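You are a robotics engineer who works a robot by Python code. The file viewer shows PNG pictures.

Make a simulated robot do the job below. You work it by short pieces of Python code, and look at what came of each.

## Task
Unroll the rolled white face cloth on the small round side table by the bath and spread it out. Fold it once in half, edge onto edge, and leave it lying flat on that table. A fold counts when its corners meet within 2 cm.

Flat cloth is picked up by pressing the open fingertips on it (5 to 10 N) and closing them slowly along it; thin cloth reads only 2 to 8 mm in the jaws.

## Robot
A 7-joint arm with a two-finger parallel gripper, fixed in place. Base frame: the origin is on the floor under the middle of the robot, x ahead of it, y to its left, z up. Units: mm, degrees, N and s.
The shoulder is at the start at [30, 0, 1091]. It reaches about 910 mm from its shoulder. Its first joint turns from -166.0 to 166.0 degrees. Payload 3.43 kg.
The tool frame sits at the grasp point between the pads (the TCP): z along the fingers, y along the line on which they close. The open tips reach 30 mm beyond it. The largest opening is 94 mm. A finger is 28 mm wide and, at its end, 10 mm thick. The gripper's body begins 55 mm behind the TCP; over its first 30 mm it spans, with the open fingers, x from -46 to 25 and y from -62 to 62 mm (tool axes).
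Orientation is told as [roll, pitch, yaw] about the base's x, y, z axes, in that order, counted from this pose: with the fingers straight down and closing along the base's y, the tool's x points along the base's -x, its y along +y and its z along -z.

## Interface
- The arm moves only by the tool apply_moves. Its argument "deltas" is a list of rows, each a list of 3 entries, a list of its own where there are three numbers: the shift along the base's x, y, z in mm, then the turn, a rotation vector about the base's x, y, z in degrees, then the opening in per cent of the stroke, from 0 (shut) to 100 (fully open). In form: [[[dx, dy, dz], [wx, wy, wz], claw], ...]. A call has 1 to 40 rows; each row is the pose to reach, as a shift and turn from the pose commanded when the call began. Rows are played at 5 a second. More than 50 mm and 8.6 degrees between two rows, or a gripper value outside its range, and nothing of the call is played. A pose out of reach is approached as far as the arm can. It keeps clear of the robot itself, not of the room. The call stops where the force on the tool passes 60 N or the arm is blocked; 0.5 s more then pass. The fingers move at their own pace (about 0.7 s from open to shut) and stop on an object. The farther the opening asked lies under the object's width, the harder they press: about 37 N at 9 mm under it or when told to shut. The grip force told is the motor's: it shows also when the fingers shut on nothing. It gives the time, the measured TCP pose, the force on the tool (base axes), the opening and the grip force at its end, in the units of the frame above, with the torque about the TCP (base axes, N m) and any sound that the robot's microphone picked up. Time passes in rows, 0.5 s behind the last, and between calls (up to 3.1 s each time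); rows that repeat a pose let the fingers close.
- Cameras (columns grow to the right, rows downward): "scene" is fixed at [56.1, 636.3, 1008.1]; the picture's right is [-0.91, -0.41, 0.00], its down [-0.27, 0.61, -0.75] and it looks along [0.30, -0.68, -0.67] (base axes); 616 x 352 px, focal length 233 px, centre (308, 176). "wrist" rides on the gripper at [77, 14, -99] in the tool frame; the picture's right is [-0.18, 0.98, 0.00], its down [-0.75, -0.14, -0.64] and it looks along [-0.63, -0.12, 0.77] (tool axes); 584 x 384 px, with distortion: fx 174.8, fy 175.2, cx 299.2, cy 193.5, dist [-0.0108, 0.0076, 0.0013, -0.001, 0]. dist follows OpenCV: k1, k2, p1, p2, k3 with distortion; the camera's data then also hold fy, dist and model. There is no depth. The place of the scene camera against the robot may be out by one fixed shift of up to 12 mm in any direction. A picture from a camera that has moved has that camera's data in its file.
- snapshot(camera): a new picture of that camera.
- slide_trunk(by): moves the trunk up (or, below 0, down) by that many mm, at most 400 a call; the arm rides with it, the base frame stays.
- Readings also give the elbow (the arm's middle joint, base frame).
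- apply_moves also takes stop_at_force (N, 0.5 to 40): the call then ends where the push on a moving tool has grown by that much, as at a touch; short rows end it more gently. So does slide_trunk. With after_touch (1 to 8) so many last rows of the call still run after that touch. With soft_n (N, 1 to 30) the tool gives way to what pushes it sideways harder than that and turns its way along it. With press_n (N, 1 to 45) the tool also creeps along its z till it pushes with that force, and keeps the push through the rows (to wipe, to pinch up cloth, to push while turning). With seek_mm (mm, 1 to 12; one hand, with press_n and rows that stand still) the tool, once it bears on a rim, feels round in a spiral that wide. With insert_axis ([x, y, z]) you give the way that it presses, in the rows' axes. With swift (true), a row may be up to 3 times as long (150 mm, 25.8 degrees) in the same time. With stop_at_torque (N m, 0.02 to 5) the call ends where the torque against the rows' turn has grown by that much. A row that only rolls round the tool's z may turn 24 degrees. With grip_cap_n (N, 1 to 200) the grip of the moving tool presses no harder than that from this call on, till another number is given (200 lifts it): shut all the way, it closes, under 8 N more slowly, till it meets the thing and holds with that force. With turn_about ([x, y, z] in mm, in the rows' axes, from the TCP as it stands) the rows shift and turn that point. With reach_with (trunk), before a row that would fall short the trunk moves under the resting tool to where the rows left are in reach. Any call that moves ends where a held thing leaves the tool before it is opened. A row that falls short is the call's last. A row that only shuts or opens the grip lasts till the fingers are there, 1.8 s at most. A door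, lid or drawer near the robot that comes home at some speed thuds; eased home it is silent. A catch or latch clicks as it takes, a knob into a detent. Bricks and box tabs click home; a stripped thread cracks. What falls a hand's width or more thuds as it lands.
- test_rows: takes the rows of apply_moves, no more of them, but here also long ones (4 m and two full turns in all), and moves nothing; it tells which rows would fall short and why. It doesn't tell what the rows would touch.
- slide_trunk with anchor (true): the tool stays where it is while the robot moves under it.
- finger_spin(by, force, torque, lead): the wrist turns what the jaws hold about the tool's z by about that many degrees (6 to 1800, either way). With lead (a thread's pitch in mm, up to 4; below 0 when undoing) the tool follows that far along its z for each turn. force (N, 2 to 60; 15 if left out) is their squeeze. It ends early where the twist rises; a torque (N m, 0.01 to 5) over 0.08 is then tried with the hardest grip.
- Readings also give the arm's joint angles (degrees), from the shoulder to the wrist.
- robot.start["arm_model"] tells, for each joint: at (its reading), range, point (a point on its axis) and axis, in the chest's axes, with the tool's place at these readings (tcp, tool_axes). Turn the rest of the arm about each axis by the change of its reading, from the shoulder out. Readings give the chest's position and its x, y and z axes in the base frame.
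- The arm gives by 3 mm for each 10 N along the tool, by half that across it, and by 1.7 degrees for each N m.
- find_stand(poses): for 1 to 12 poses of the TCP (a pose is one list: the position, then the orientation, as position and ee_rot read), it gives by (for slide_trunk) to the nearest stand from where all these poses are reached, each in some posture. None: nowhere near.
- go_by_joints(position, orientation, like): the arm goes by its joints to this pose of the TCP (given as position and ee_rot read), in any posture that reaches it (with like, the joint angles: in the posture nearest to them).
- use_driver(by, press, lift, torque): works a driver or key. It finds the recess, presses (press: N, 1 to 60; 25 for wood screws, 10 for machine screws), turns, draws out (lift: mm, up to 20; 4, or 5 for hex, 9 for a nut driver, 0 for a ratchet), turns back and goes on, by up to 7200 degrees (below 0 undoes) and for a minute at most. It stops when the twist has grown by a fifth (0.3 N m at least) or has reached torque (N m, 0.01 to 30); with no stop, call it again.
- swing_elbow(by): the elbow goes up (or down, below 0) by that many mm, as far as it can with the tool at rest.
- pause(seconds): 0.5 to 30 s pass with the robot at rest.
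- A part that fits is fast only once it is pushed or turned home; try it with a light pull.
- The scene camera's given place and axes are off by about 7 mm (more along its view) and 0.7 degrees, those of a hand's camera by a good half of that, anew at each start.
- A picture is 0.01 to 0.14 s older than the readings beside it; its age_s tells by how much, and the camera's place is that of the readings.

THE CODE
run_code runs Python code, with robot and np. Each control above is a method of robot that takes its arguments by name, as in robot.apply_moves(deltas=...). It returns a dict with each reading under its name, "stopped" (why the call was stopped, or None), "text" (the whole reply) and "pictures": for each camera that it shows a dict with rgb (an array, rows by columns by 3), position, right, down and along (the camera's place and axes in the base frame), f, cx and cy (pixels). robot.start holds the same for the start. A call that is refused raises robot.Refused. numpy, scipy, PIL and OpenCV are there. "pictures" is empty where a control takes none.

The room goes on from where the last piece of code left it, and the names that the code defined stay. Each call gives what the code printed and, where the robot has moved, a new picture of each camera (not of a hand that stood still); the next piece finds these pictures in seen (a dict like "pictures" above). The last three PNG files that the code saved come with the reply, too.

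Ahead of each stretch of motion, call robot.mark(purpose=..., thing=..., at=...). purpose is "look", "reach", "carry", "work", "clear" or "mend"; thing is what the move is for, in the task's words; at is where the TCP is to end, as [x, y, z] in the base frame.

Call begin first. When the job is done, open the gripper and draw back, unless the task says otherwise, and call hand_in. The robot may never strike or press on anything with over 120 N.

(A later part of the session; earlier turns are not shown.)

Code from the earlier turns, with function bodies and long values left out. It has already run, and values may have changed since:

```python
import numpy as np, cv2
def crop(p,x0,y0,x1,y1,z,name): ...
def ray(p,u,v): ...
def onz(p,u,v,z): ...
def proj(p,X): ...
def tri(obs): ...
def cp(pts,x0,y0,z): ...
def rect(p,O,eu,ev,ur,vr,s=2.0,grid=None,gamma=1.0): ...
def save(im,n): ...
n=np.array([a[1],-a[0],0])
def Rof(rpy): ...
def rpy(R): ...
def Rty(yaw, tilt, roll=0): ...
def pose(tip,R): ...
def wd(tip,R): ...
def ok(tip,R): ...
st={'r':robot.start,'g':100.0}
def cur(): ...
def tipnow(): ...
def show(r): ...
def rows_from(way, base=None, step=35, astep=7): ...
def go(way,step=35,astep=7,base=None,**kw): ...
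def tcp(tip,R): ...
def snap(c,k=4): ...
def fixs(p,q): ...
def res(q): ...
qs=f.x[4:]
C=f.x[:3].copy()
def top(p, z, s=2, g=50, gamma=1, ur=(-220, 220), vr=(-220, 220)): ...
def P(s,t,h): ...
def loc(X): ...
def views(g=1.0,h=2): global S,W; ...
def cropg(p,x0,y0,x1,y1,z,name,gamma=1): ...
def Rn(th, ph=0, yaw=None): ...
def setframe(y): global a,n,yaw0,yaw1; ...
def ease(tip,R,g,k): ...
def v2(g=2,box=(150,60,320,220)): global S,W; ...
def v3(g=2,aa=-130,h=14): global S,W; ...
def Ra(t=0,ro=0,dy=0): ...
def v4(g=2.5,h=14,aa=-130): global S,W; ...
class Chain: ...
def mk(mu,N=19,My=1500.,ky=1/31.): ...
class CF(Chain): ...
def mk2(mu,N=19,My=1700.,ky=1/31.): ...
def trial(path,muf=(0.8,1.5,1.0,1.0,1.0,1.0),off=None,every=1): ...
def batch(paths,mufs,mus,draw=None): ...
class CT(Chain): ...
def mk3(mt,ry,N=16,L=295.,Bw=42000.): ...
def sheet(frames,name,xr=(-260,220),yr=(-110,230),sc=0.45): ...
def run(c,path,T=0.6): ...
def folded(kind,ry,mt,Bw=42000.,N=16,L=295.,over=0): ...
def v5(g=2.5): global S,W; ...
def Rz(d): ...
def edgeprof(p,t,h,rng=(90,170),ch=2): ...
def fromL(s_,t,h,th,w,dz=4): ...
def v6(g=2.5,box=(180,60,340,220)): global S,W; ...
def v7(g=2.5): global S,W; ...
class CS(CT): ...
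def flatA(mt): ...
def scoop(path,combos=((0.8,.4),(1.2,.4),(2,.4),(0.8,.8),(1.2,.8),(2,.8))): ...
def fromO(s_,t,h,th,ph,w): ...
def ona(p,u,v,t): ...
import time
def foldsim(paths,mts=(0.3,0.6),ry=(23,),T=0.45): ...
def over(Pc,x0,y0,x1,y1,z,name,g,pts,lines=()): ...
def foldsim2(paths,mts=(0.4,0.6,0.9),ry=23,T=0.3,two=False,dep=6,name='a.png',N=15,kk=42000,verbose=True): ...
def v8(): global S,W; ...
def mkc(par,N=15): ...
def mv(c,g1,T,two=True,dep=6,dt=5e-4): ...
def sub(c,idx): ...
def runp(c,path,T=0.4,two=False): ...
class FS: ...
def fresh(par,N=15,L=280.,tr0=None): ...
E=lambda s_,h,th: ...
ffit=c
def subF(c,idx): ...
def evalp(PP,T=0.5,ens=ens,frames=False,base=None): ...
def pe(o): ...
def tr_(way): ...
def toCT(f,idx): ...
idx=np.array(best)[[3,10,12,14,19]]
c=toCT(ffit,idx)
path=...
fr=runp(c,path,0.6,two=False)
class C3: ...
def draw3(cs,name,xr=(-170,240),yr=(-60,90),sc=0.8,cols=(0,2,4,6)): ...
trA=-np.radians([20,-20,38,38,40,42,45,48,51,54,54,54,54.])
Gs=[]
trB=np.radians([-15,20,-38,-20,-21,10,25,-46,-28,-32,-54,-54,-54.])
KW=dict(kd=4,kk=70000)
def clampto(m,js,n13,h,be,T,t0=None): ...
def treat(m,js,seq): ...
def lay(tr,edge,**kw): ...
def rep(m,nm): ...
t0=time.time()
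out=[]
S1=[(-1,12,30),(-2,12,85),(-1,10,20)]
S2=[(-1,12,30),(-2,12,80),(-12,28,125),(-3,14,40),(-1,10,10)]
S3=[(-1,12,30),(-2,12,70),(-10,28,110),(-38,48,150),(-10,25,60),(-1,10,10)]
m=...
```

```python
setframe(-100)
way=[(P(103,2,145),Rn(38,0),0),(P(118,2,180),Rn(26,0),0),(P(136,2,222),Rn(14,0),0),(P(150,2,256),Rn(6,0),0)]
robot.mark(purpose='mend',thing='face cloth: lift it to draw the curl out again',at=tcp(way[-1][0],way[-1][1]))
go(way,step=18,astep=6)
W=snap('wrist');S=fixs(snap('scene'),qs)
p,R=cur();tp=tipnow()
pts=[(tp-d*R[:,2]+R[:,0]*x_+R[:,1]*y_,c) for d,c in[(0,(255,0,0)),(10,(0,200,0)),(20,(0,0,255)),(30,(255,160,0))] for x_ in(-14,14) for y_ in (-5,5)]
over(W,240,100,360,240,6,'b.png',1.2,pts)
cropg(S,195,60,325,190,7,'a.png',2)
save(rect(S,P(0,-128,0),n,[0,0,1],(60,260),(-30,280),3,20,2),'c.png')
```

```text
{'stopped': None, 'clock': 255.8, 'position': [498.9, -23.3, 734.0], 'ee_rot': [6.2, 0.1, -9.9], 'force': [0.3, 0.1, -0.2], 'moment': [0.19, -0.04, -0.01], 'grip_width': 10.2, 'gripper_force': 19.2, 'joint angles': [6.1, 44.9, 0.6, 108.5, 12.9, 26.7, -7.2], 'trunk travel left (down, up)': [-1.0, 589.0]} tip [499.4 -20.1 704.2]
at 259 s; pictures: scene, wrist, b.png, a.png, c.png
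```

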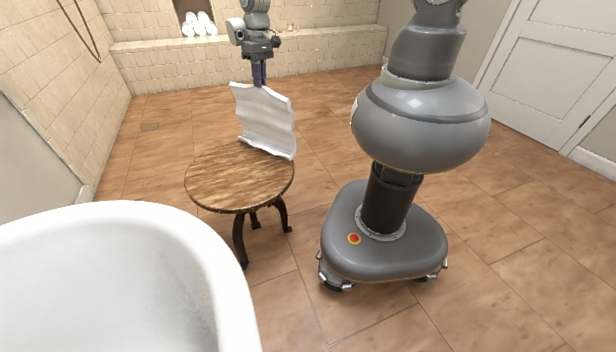

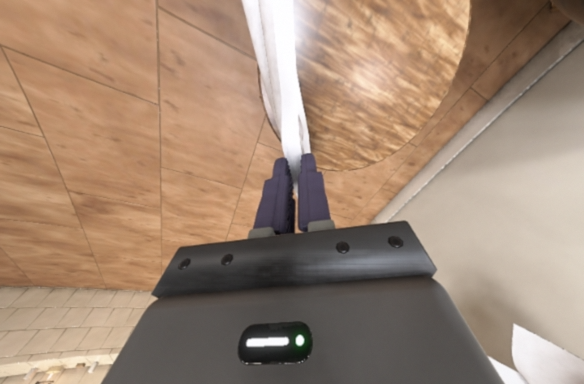

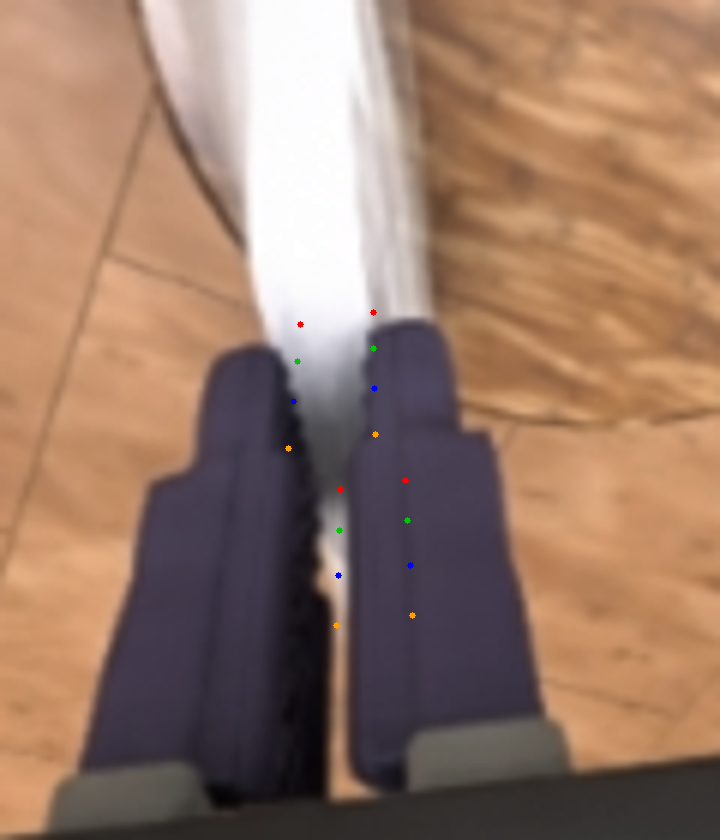

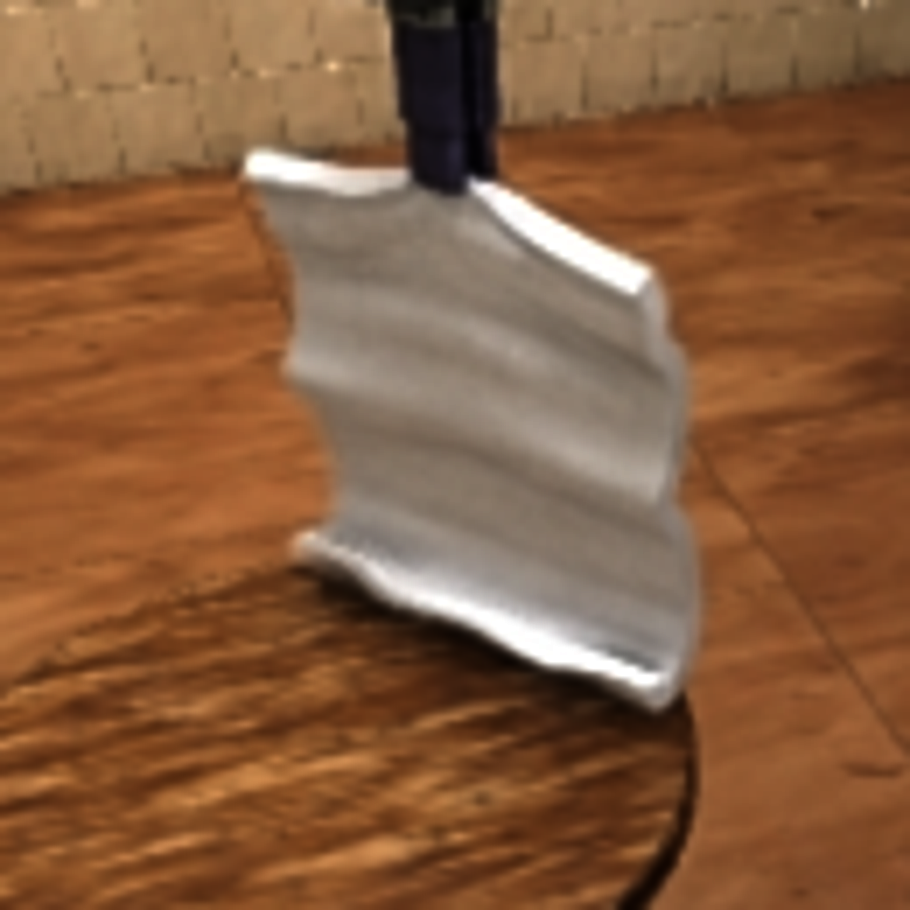

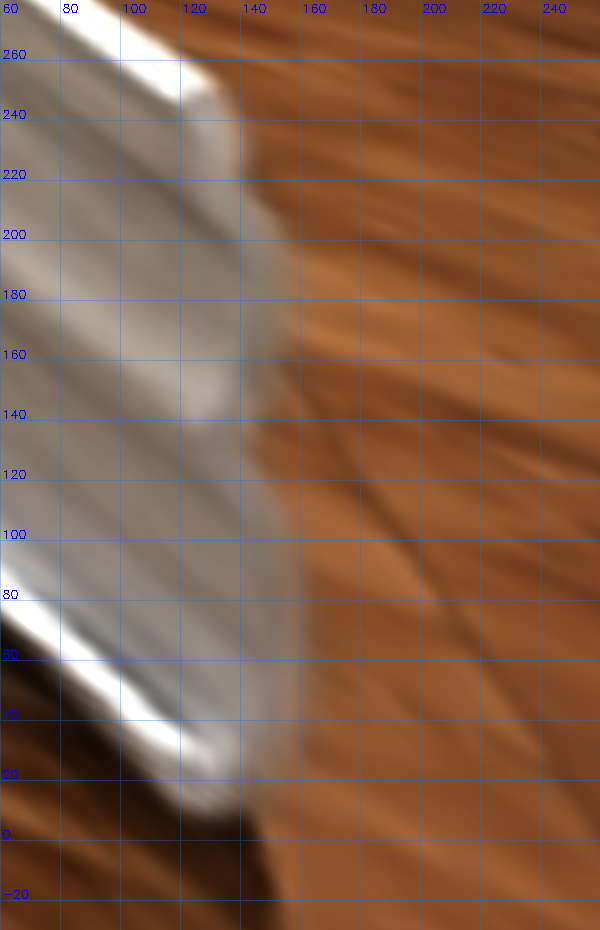

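```python
way=[]
setframe(-108);way.append((P(192,0,268),Rn(3,0),0))
setframe(-116);way.append((P(232,0,266),Rn(0,0),0))
setframe(-122)
way+=[(P(252,0,250),Rn(0,0),0),(P(253,0,238),Rn(0,0),0,3),(P(250,0,205),Rn(0,0),0,3),(P(225,0,175),Rn(-6,0),0),(P(185,0,135),Rn(-14,0),0),(P(120,0,80),Rn(-24,0),0)]
way2=[(P(55,0,48),Rn(-24,0),0),(P(0,0,34),Rn(-18,0),0),(P(-45,0,28),Rn(-12,0),0)]
print([round(wd(w[0],w[1])) for w in way+way2],len(rows_from(way,None,14,6)))
print(robot.test_rows(deltas=rows_from(way+way2,None,40,8))['text'])
robot.mark(purpose='mend',thing='face cloth: draw it flat over the rim',at=tcp(way2[-1][0],way2[-1][1]))
go(way,step=14,astep=6)
W=snap('wrist');S=fixs(snap('scene'),qs)
cropg(S,195,100,335,230,7,'a.png',2)
save(rect(S,P(0,-128,0),n,[0,0,1],(40,280),(-180,120),3,20,2),'c.png')
```

```text
[438, 403, 375, 377, 385, 412, 463, 551, 608, 633, 648] 32
every row is in reach
{'stopped': None, 'clock': 267.2, 'position': [466.3, 35.9, 556.0], 'ee_rot': [-24.2, -0.4, -32.1], 'force': [0.6, 0.0, 0.6], 'moment': [0.13, -0.06, 0.0], 'grip_width': 10.5, 'gripper_force': 18.2, 'joint angles': [-32.7, 78.7, -26.9, 89.5, 21.3, 35.8, 34.6], 'trunk travel left (down, up)': [-1.0, 589.0]} tip [459.9  25.4 528.6]
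at 270 s; pictures: scene, wrist, a.png, c.png
```

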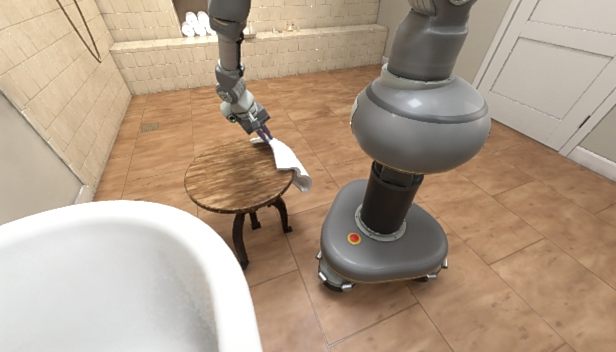

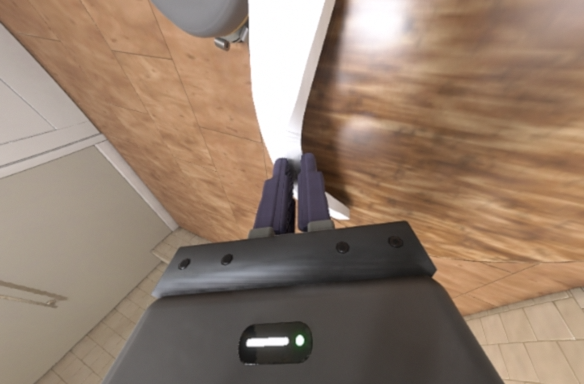

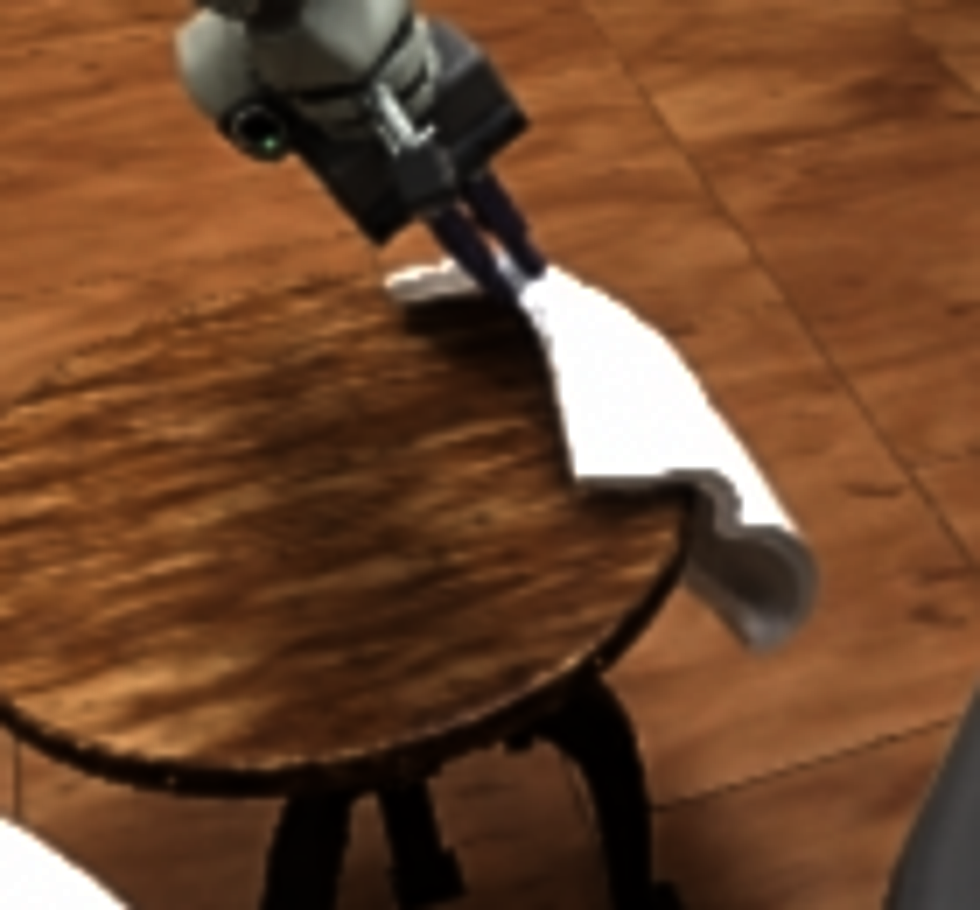

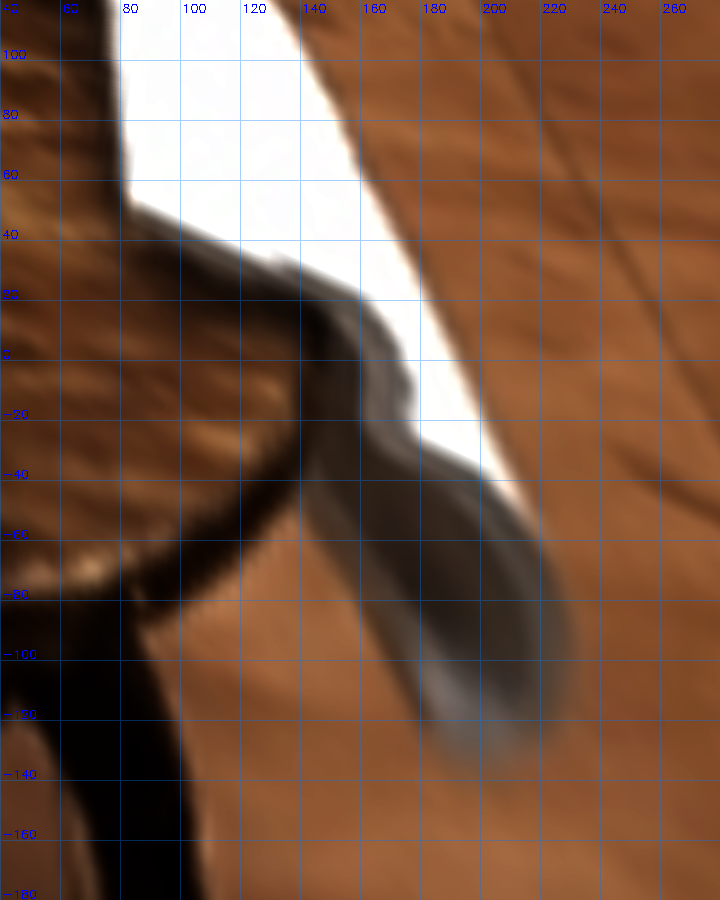

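```python
way2=[(P(55,0,56),Rn(-24,0),0),(P(0,0,44),Rn(-19,0),0),(P(-48,0,38),Rn(-14,0),0)]
go(way2,step=11,astep=6)
def v9():
    global W,S
    W=snap('wrist');Ss=[fixs(snap('scene'),qs) for i in range(3)];S=dict(Ss[0]);S['rgb']=np.mean([x['rgb'] for x in Ss],0).round().astype(np.uint8)
    print('cam',loc(W['position']),'tip',loc(tipnow()))
    cropg(S,180,115,320,220,7,'a.png',2.5)
    save(top(S,449+12,1.9,25,2,ur=(-200,250),vr=(-200,200)),'b.png')
    save(rect(S,P(0,-130,0),n,[0,0,1],(-160,240),(-70,90),3,20,2),'c.png')
v9()
```

```text
{'stopped': None, 'clock': 274.2, 'position': [554.7, 173.1, 516.7], 'ee_rot': [-14.0, 0.4, -31.9], 'force': [0.7, -0.3, -0.5], 'moment': [-0.13, 0.09, 0.0], 'grip_width': 10.5, 'gripper_force': 18.2, 'joint angles': [-32.9, 90.4, -23.7, 56.4, 23.4, 49.1, 44.3], 'trunk travel left (down, up)': [-1.0, 589.0]} tip [550.7 167.  487.6]
cam [-93.9 -76.1 159.6] tip [-47.9   1.4  38.6]
at 274 s; pictures: scene, wrist, a.png, b.png, c.png
```

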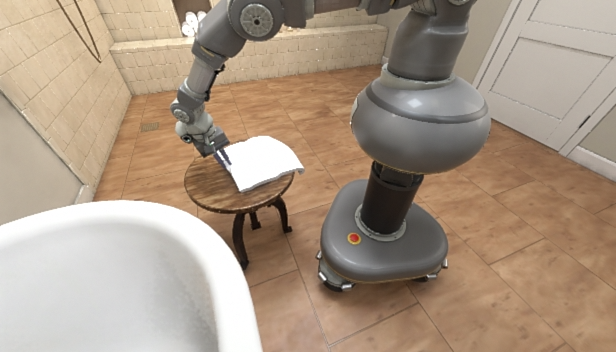

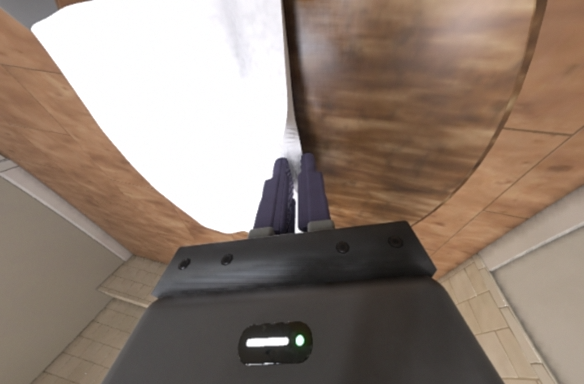

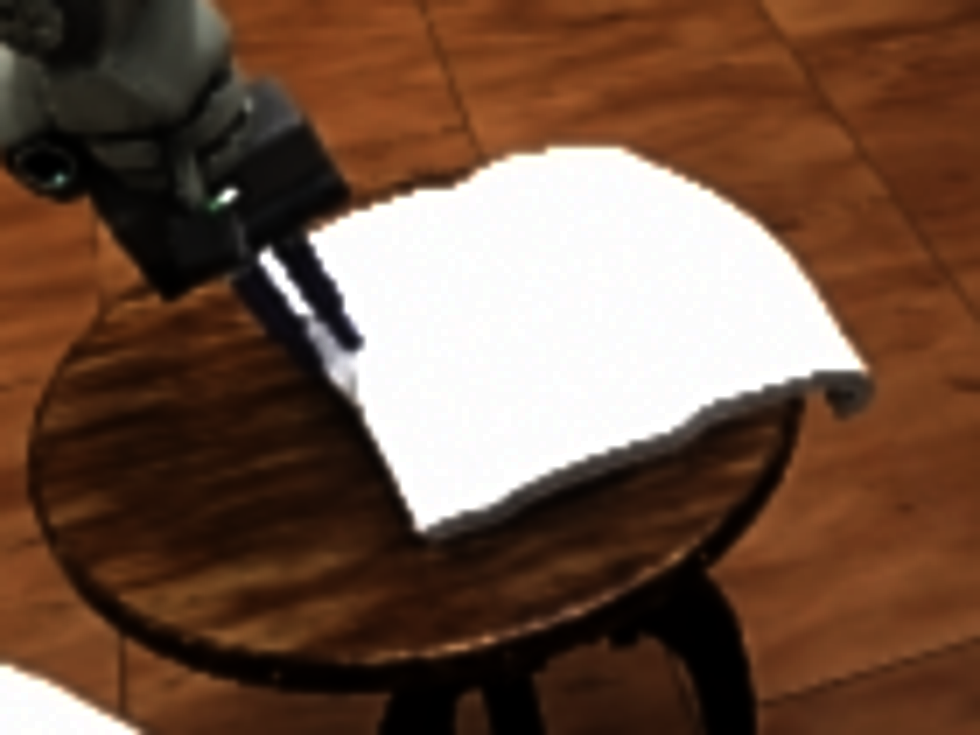

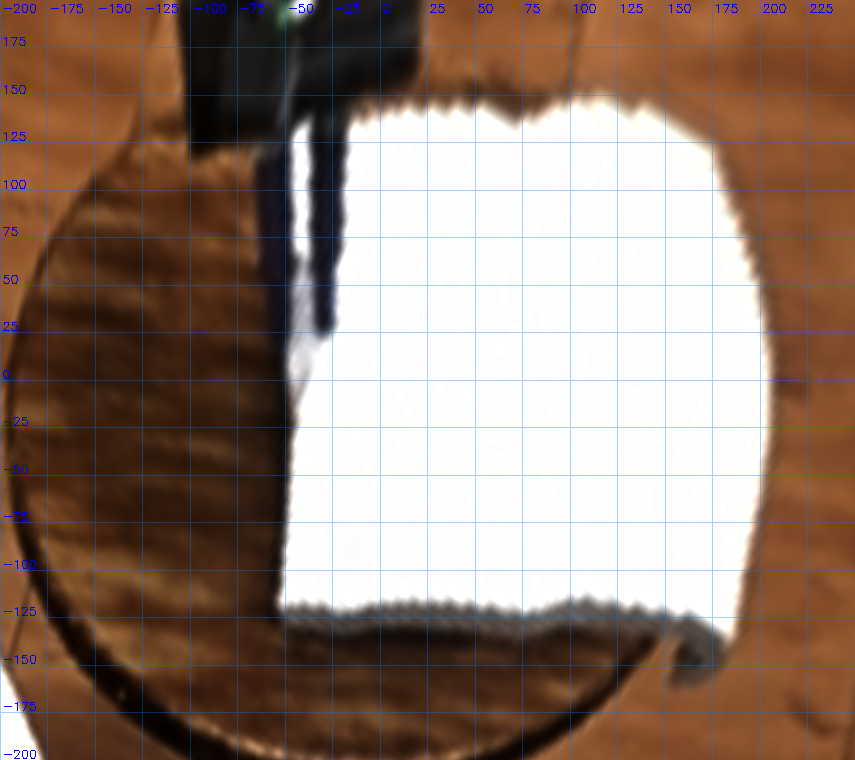

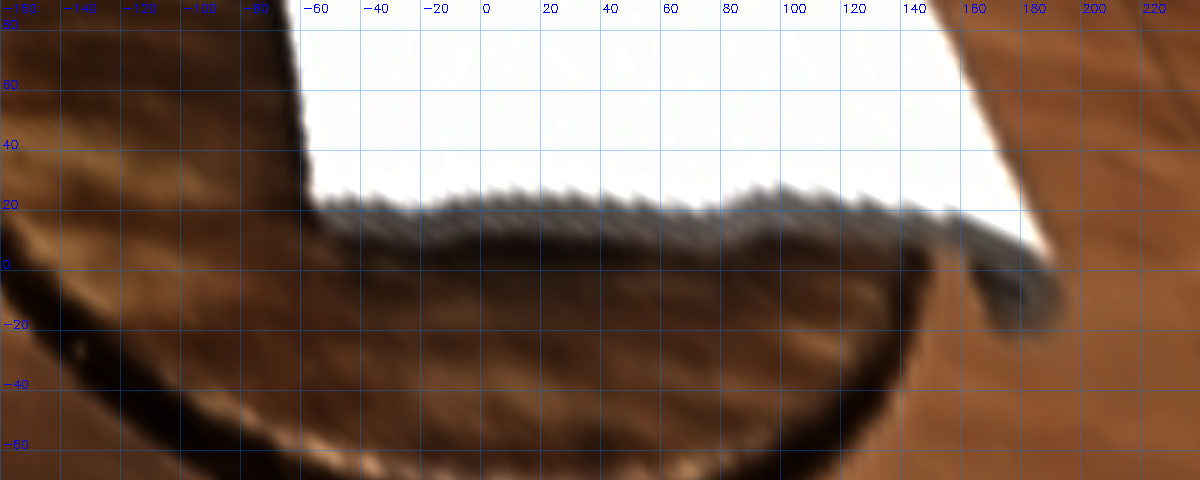

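```python
m=C3(trB,n0=-58,**KW);I=m.I;idx_=[I(0,6),I(0,7)];out=[]
for e in(219,202,196,190,184):
    m.to(idx_,[[e-278,-10,12],[e-278,10,12]],0.3);m.to(idx_,m.x[idx_],0.15);G=m.G.copy();out.append(G)
    print(e,'n',G[14,:7,0].round(),'t',G[14,:3,1].round(),'h',G[14,:7,2].round(),'r',np.hypot(G[14,:7,0],G[14,:7,1]).round(),'slope',np.degrees(np.arctan2(G[14,:7,2]-G[13,:7,2],G[14,:7,0]-G[13,:7,0])).round())
draw3(out,'a.png',xr=(60,230),yr=(-35,35),sc=2.6,cols=(0,1,2,6))
```

```text
219 n [185. 185. 187. 191. 196. 200. 203.] t [-126. -106.  -86.] h [-37. -34. -31. -27. -23. -20. -18.] r [224. 214. 206. 202. 201. 202. 203.] slope [-105. -105. -104. -102.  -96.  -88.  -82.]
202 n [187. 187. 189. 192. 197. 201. 204.] t [-126. -106.  -87.] h [-35. -33. -30. -26. -22. -18. -16.] r [225. 215. 208. 204. 203. 203. 204.] slope [-101. -102. -100.  -98.  -91.  -81.  -73.]
196 n [187. 188. 190. 193. 197. 202. 204.] t [-126. -107.  -87.] h [-34. -32. -29. -25. -21. -18. -16.] r [226. 216. 208. 204. 203. 204. 205.] slope [-99. -99. -98. -94. -87. -76. -68.]
190 n [187. 188. 190. 193. 198. 202. 205.] t [-127. -107.  -87.] h [-32. -31. -28. -23. -19. -16. -14.] r [226. 216. 209. 205. 204. 204. 205.] slope [-95. -95. -93. -89. -81. -70. -61.]
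184 n [188. 188. 190. 194. 199. 203. 205.] t [-127. -107.  -87.] h [-30. -28. -25. -21. -16. -13. -11.] r [226. 217. 209. 206. 205. 205. 206.] slope [-88. -88. -86. -81. -71. -59. -50.]
at 274 s; pictures: a.png
```

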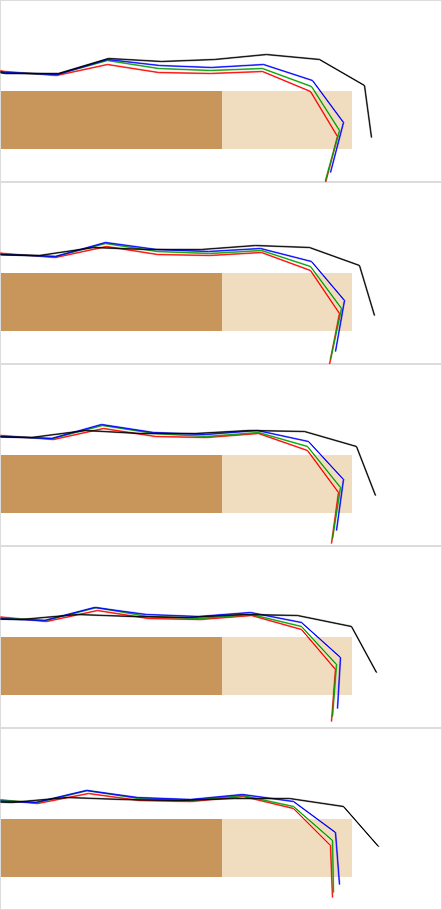

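```python
out=[]
for e in(202,196,190,184,176):
    m=lay(None,e);G=m.G.copy();out.append(G)
    print(e,'n',G[14,:7,0].round(),'h',G[14,:7,2].round(),'r',np.hypot(G[14,:7,0],G[14,:7,1]).round(),'slope',np.degrees(np.arctan2(G[14,:7,2]-G[13,:7,2],G[14,:7,0]-G[13,:7,0])).round())
draw3(out,'a.png',xr=(60,230),yr=(-35,35),sc=2.6,cols=(0,1,2,6))
cropg(W,0,0,300,260,3,'b.png',2)
```

```text
202 n [185. 186. 189. 193. 197. 199. 199.] h [-21. -19. -15.  -9.  -3.   1.   2.] r [224. 214. 208. 205. 203. 201. 200.] slope [-70. -69. -64. -54. -43. -36. -33.]
196 n [184. 185. 188. 191. 193. 194. 194.] h [-15. -13.  -9.  -3.   2.   4.   5.] r [224. 214. 207. 203. 200. 196. 195.] slope [-58. -57. -52. -41. -32. -27. -25.]
190 n [181. 182. 184. 187. 188. 187. 187.] h [-9. -8. -3.  2.  5.  6.  6.] r [222. 211. 204. 199. 194. 190. 187.] slope [-51. -50. -43. -33. -28. -27. -28.]
184 n [176. 177. 179. 181. 180. 180. 180.] h [-4. -3.  1.  5.  6.  6.  6.] r [218. 208. 200. 194. 187. 182. 180.] slope [-47. -45. -38. -30. -30. -31. -31.]
176 n [168. 169. 171. 171. 171. 171. 171.] h [2. 3. 5. 6. 6. 6. 6.] r [212. 202. 193. 185. 178. 174. 172.] slope [-43. -41. -34. -33. -33. -33. -33.]
at 274 s; pictures: a.png, b.png
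```

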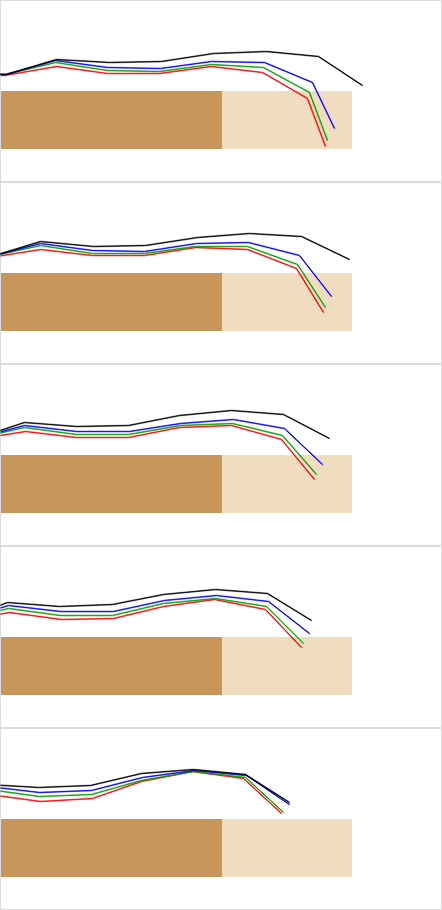

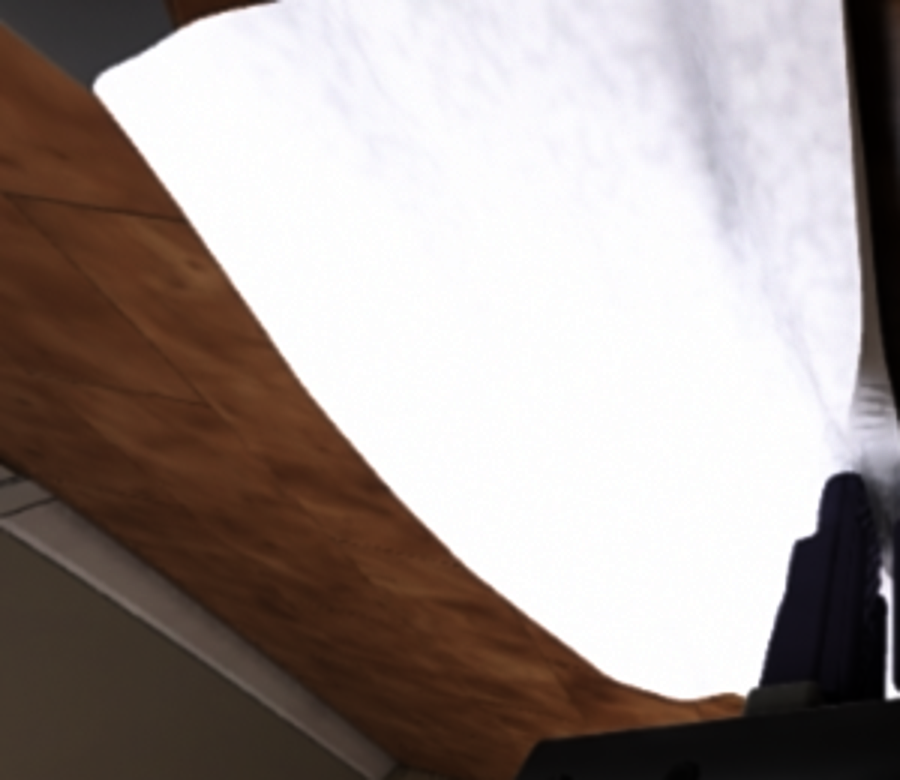

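```python
way=[(P(-62,0,33),Rn(-14,0),0),(P(-73,0,25),Rn(-14,0),0),(P(-73,0,25),Rn(-14,0),40,2),(P(-74,0,32),Rn(-13,0),50,2),(P(-70,0,62),Rn(-8,0),55)]
wayb=[(P(30,-35,105),Rn(15,0),60),(P(130,-85,95),Rn(42,0),64),fromL(212,-112,22,58,60,0),fromL(210,-112,-20,60,60,0)]
print([round(wd(w[0],w[1])) for w in way+wayb]);print(robot.test_rows(deltas=rows_from(way+wayb,None,45,8))['text'])
robot.mark(purpose='clear',thing='face cloth: let go of the edge',at=tcp(way[-1][0],way[-1][1]))
go(way,step=9,astep=6)
v9()
```

```text
[664, 676, 676, 670, 639, 471, 390, 442, 483]
every row is in reach
{'stopped': None, 'clock': 277.9, 'position': [565.4, 190.7, 540.2], 'ee_rot': [-8.3, -0.2, -31.8], 'force': [-0.4, -0.1, 0.1], 'moment': [0.02, 0.02, 0.02], 'grip_width': 52.3, 'gripper_force': 0.1, 'joint angles': [-33.3, 85.9, -22.9, 61.2, 27.4, 44.3, 40.3], 'trunk travel left (down, up)': [-1.0, 589.0]} tip [563.2 187.  510.5]
cam [-104.5  -77.2  187.8] tip [-71.4   1.5  61.5]
at 278 s; pictures: scene, wrist, a.png, b.png, c.png
```

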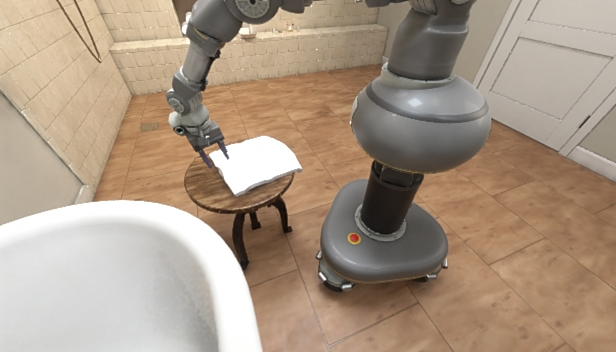

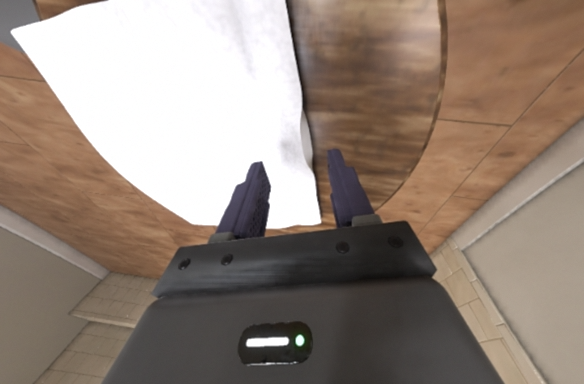

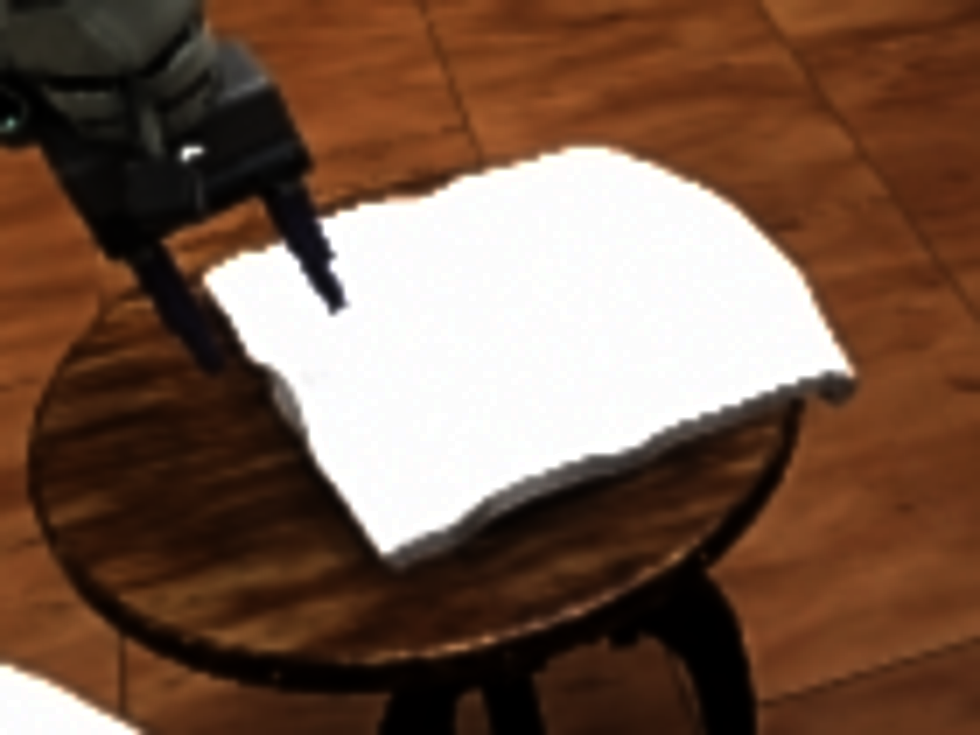

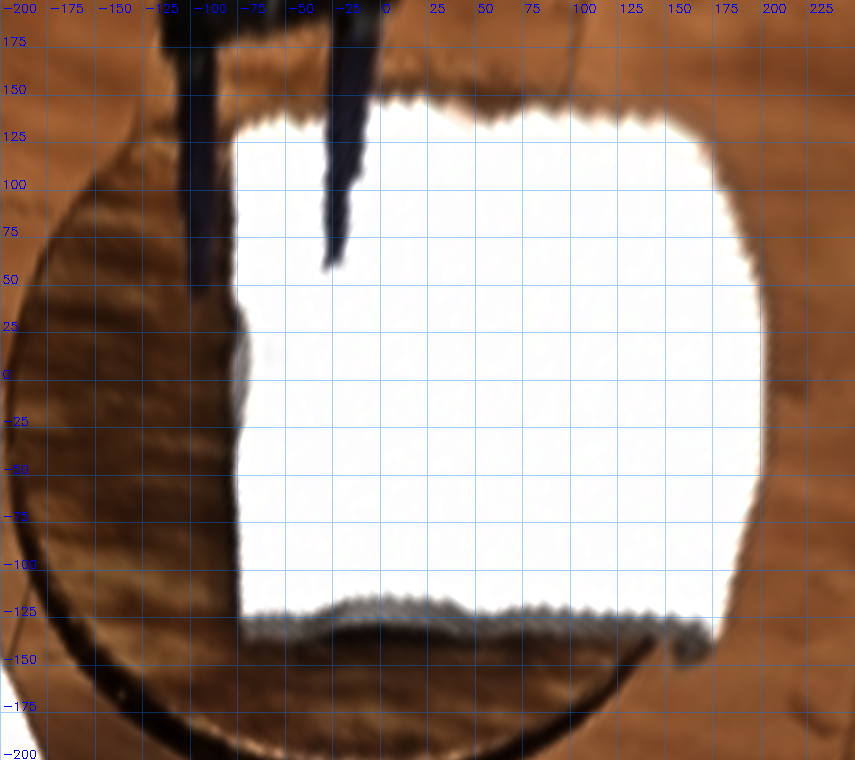

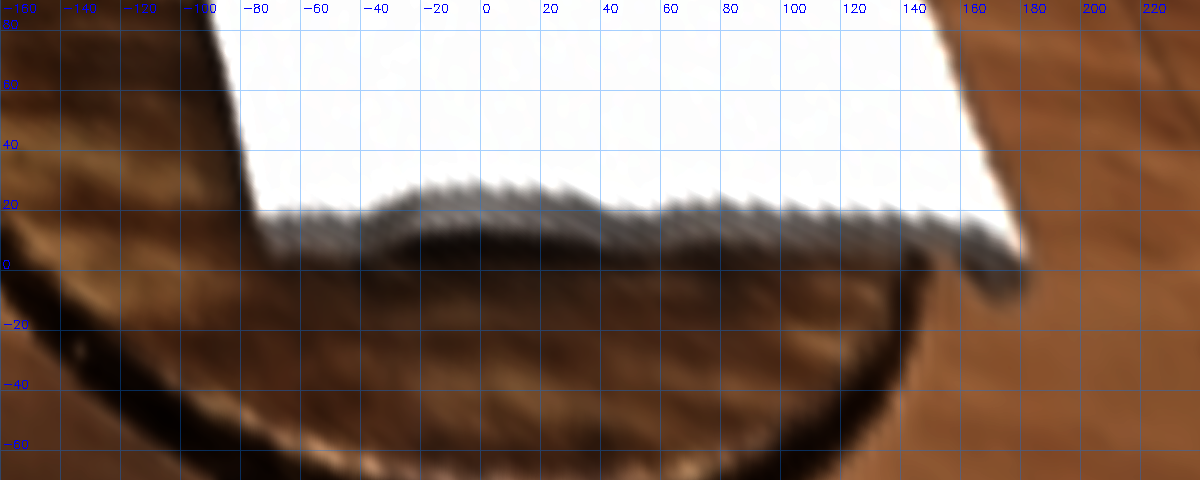

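```python
wayb=[(P(30,-35,105),Rn(15,0),60),(P(130,-85,95),Rn(42,0),64),fromL(210,-112,22,58,60,0),fromL(206,-112,-24,60,60,0)]
robot.mark(purpose='mend',thing='curled corner of the face cloth',at=tcp(*fromL(172,-112,-24,60,60,0)[:2]))
go(wayb,step=28,astep=7)
def v10(t0=-130,box=(150,40,400,250),g=2):
    global W,S
    W=snap('wrist');Ss=[fixs(snap('scene'),qs) for i in range(3)];S=dict(Ss[0]);S['rgb']=np.mean([x['rgb'] for x in Ss],0).round().astype(np.uint8)
    p,R=cur();w=st['r']['grip_width'];print('cam',loc(W['position']),'tip',loc(tipnow()),'L',loc(tipnow()-R[:,1]*w/2))
    cropg(W,*box,4,'a.png',g)
    save(rect(W,P(0,t0,0),n,[0,0,1],(100,230),(-45,70),6,10,g),'b.png')
    save(rect(S,P(0,-130,0),n,[0,0,1],(-100,240),(-60,80),3,20,2),'c.png')
v10()
```

```text
{'stopped': None, 'clock': 281.7, 'position': [312.5, 4.2, 467.7], 'ee_rot': [60.3, 0.1, -31.8], 'force': [-0.4, -1.1, 0.2], 'moment': [0.03, 0.0, 0.0], 'grip_width': 60.1, 'gripper_force': 0.0, 'joint angles': [95.7, 118.2, 33.0, 105.0, -29.6, 13.9, -31.9], 'trunk travel left (down, up)': [-1.0, 589.0]} tip [326.2  26.4 452.8]
cam [ 297.2 -190.9   80.3] tip [ 190.4 -114.4    3.8] L [ 205.3 -114.4  -22.3]
at 282 s; pictures: scene, wrist, a.png, b.png, c.png
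```

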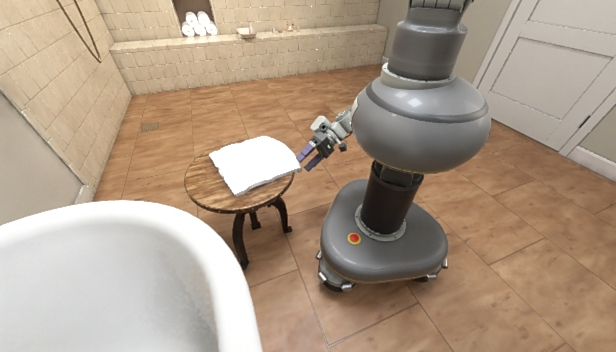

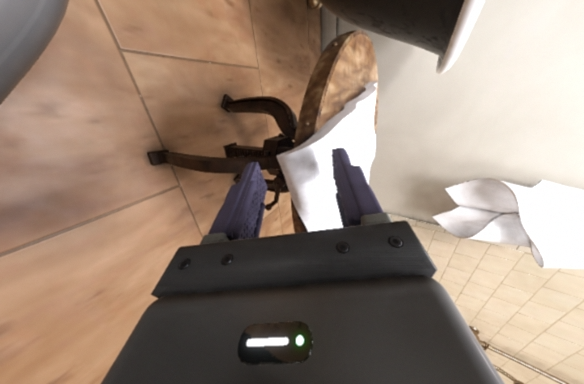

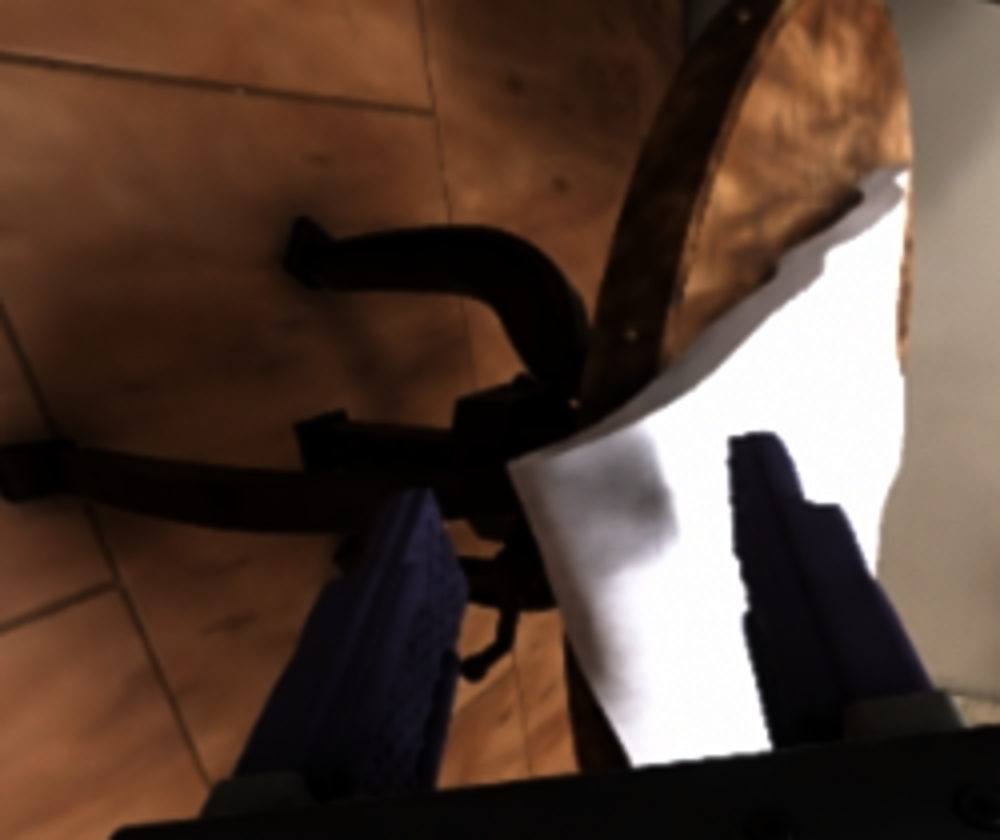

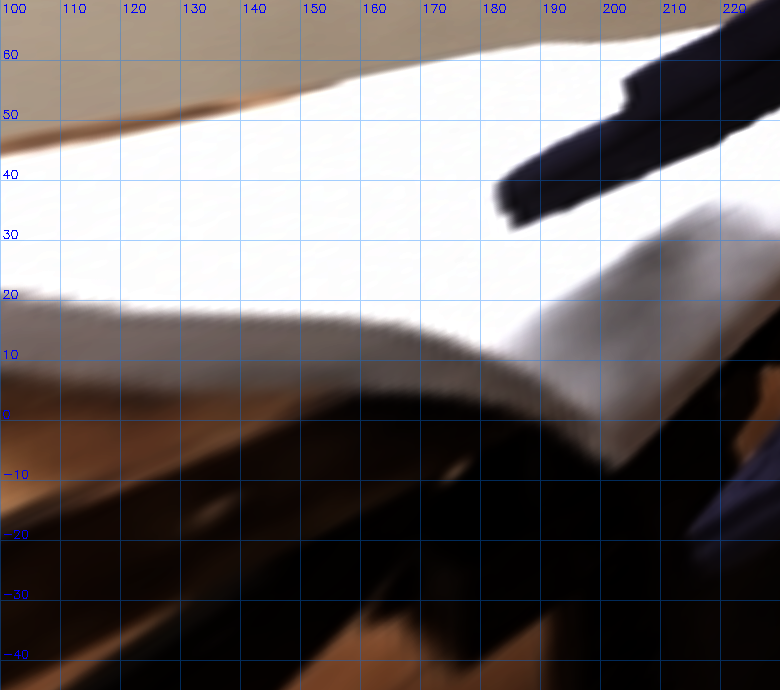

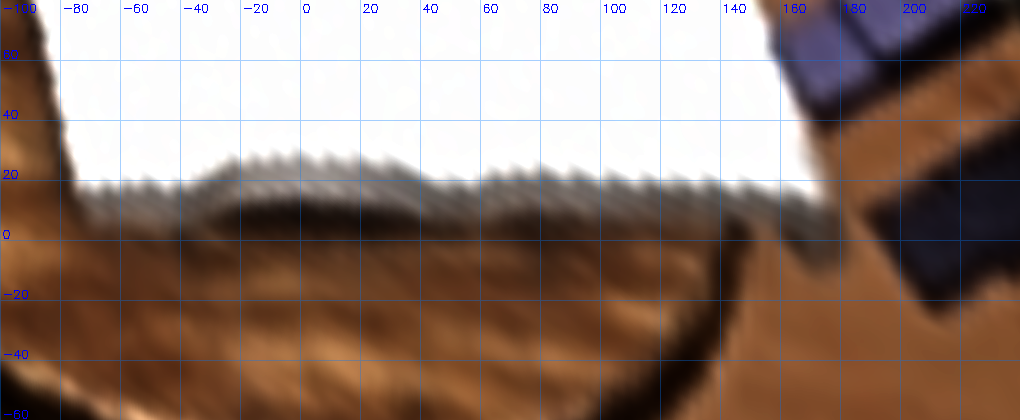

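```python
p,R=cur();tp=tipnow();w=st['r']['grip_width']
def fpts(w=None):
    p,R=cur();tp=tipnow();w=st['r']['grip_width'] if w is None else w
    return [(tp+R[:,0]*x_+R[:,1]*y_*w/2,(255,0,0)) for x_ in(-12,12) for y_ in(-1,1)]
ang=np.radians(np.arange(-200,-60,2));rim=lambda r,h:[C+[r*np.cos(q),r*np.sin(q),h] for q in ang]
over(W,230,60,380,240,6,'a.png',0.8,fpts(),[(rim(195,0),(0,255,0)),(rim(195,-22),(0,160,255))])
over(S,275,140,335,195,16,'b.png',1.5,fpts(),[(rim(195,0),(0,255,0))])
```

```text
at 282 s; pictures: a.png, b.png
```

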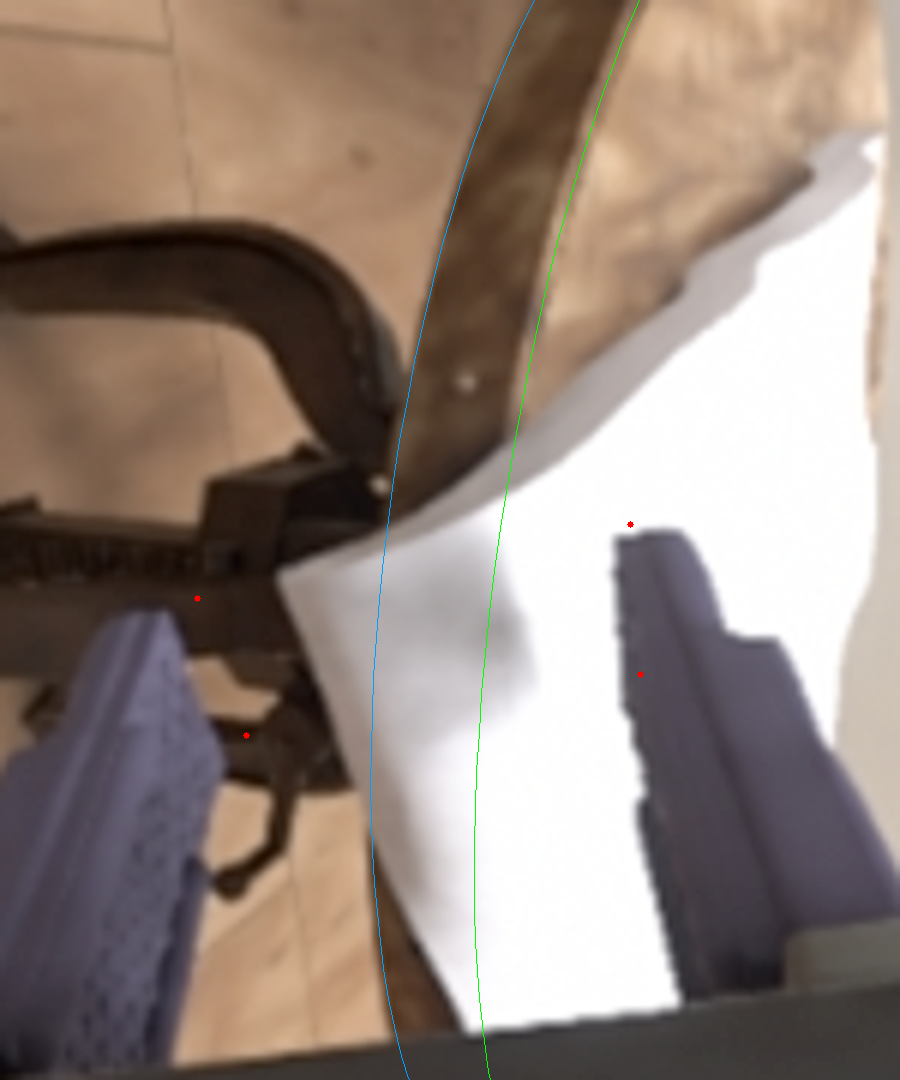

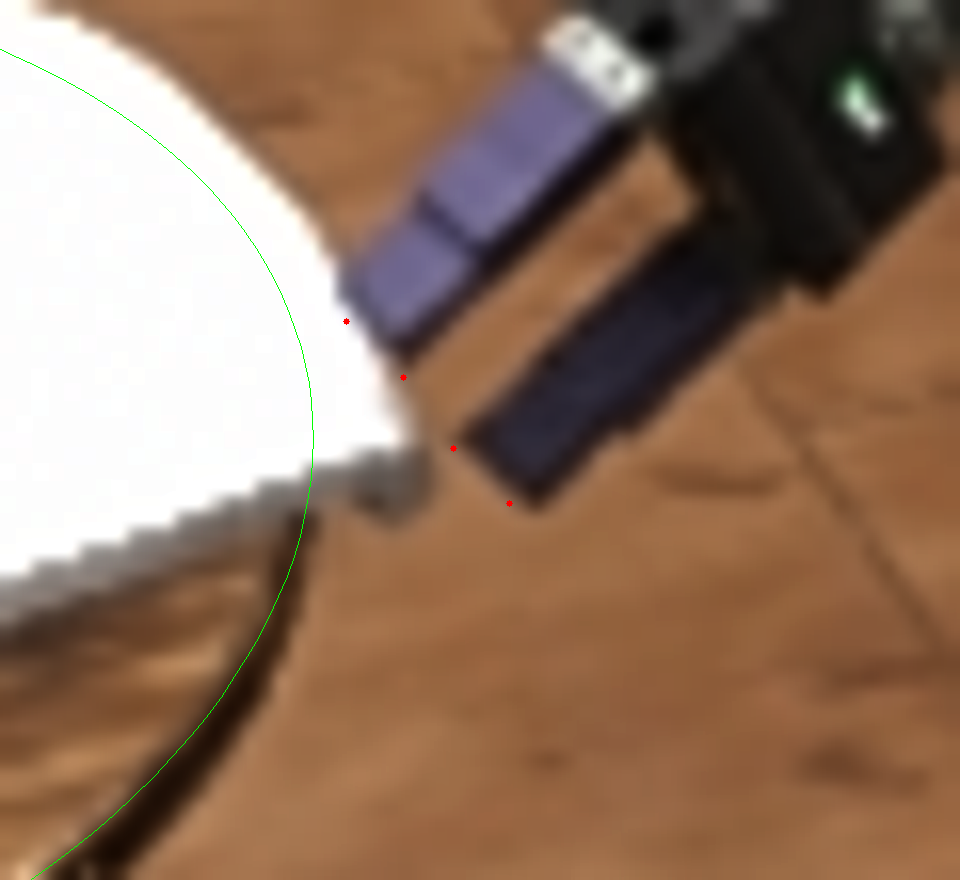

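```python
for sp in[(300.1,170.4),(300.3,171.2),(301.4,170.1)]:
    X,e=tri([(W,279.7,153.3),(S,*sp)]);print(loc(X),np.round(e,1))
for uv,t in[((279.7,153.3),-126),((279.7,153.3),-122),((230+320/6+3,60+680/6-2.5),-105),((230+370/6+3,60+820/6-2.5),-75)]: print(uv,ona(W,*uv,t))
for t in(-130,-126,-122): print(t,'side at rim',ona(W,230+500/6+3,60+450/6-2.5,t),ona(W,230+530/6+3,60+480/6-2.5,t))
```

```text
[ 184.1 -118.6  -18.4] [3. 3.]
[ 183.6 -119.3  -20. ] [1.5 1.5]
[ 187.7 -121.3  -15.8] [2.2 2.2]
(279.7, 153.3) [ 192.8 -126.   -12.9]
(279.7, 153.3) [ 186.4 -122.   -18.6]
(286.3333333333333, 170.83333333333331) [ 188.5 -105.   -14.7]
(294.6666666666667, 194.16666666666666) [187.3 -75.  -13.1]
-130 side at rim [ 157.9 -130.     6. ] [ 167.7 -130.    15.3]
-126 side at rim [ 148.7 -126.     1.1] [ 159.1 -126.    11. ]
-122 side at rim [ 139.6 -122.    -3.8] [ 150.6 -122.     6.8]
at 282 s; pictures: none, as the robot has not moved
```

```python
way=[fromL(197,-114,-42,60,88,0),fromL(171,-114,-42,60,88,0)]
go(way,step=9,astep=7)
way=[fromL(171,-114,-33,60,86,0),fromL(178,-114.5,-24,60,80,0),fromL(183,-115,-14,60,70,0),fromL(185,-116,-4,60,58,0),fromL(184,-116,3,60,48,0)]
go(way,step=5,astep=7,stop_at_force=5)
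v10(-127)
```

```text
{'stopped': None, 'clock': 283.4, 'position': [332.6, 36.9, 459.5], 'ee_rot': [59.5, 0.0, -32.2], 'force': [0.0, 0.5, 0.3], 'moment': [0.04, 0.01, 0.01], 'grip_width': 88.2, 'gripper_force': 0.1, 'joint angles': [84.6, 118.0, 31.9, 104.2, 18.0, 7.7, -73.4], 'trunk travel left (down, up)': [-1.0, 589.0]} tip [346.4  58.8 444.3]
{'stopped': None, 'clock': 286.0, 'position': [322.3, 21.2, 486.0], 'ee_rot': [60.1, 0.1, -32.1], 'force': [0.4, -0.4, 0.1], 'moment': [0.04, -0.01, -0.01], 'grip_width': 48.1, 'gripper_force': 0.1, 'joint angles': [86.9, 113.5, 31.2, 109.1, 17.8, 8.2, -72.5], 'trunk travel left (down, up)': [-1.0, 589.0]} tip [336.1  43.2 471. ]
cam [ 276.2 -193.3  100.1] tip [ 170.8 -114.9   22. ] L [ 182.8 -115.     1.2]
at 286 s; pictures: scene, wrist, a.png, b.png, c.png
```

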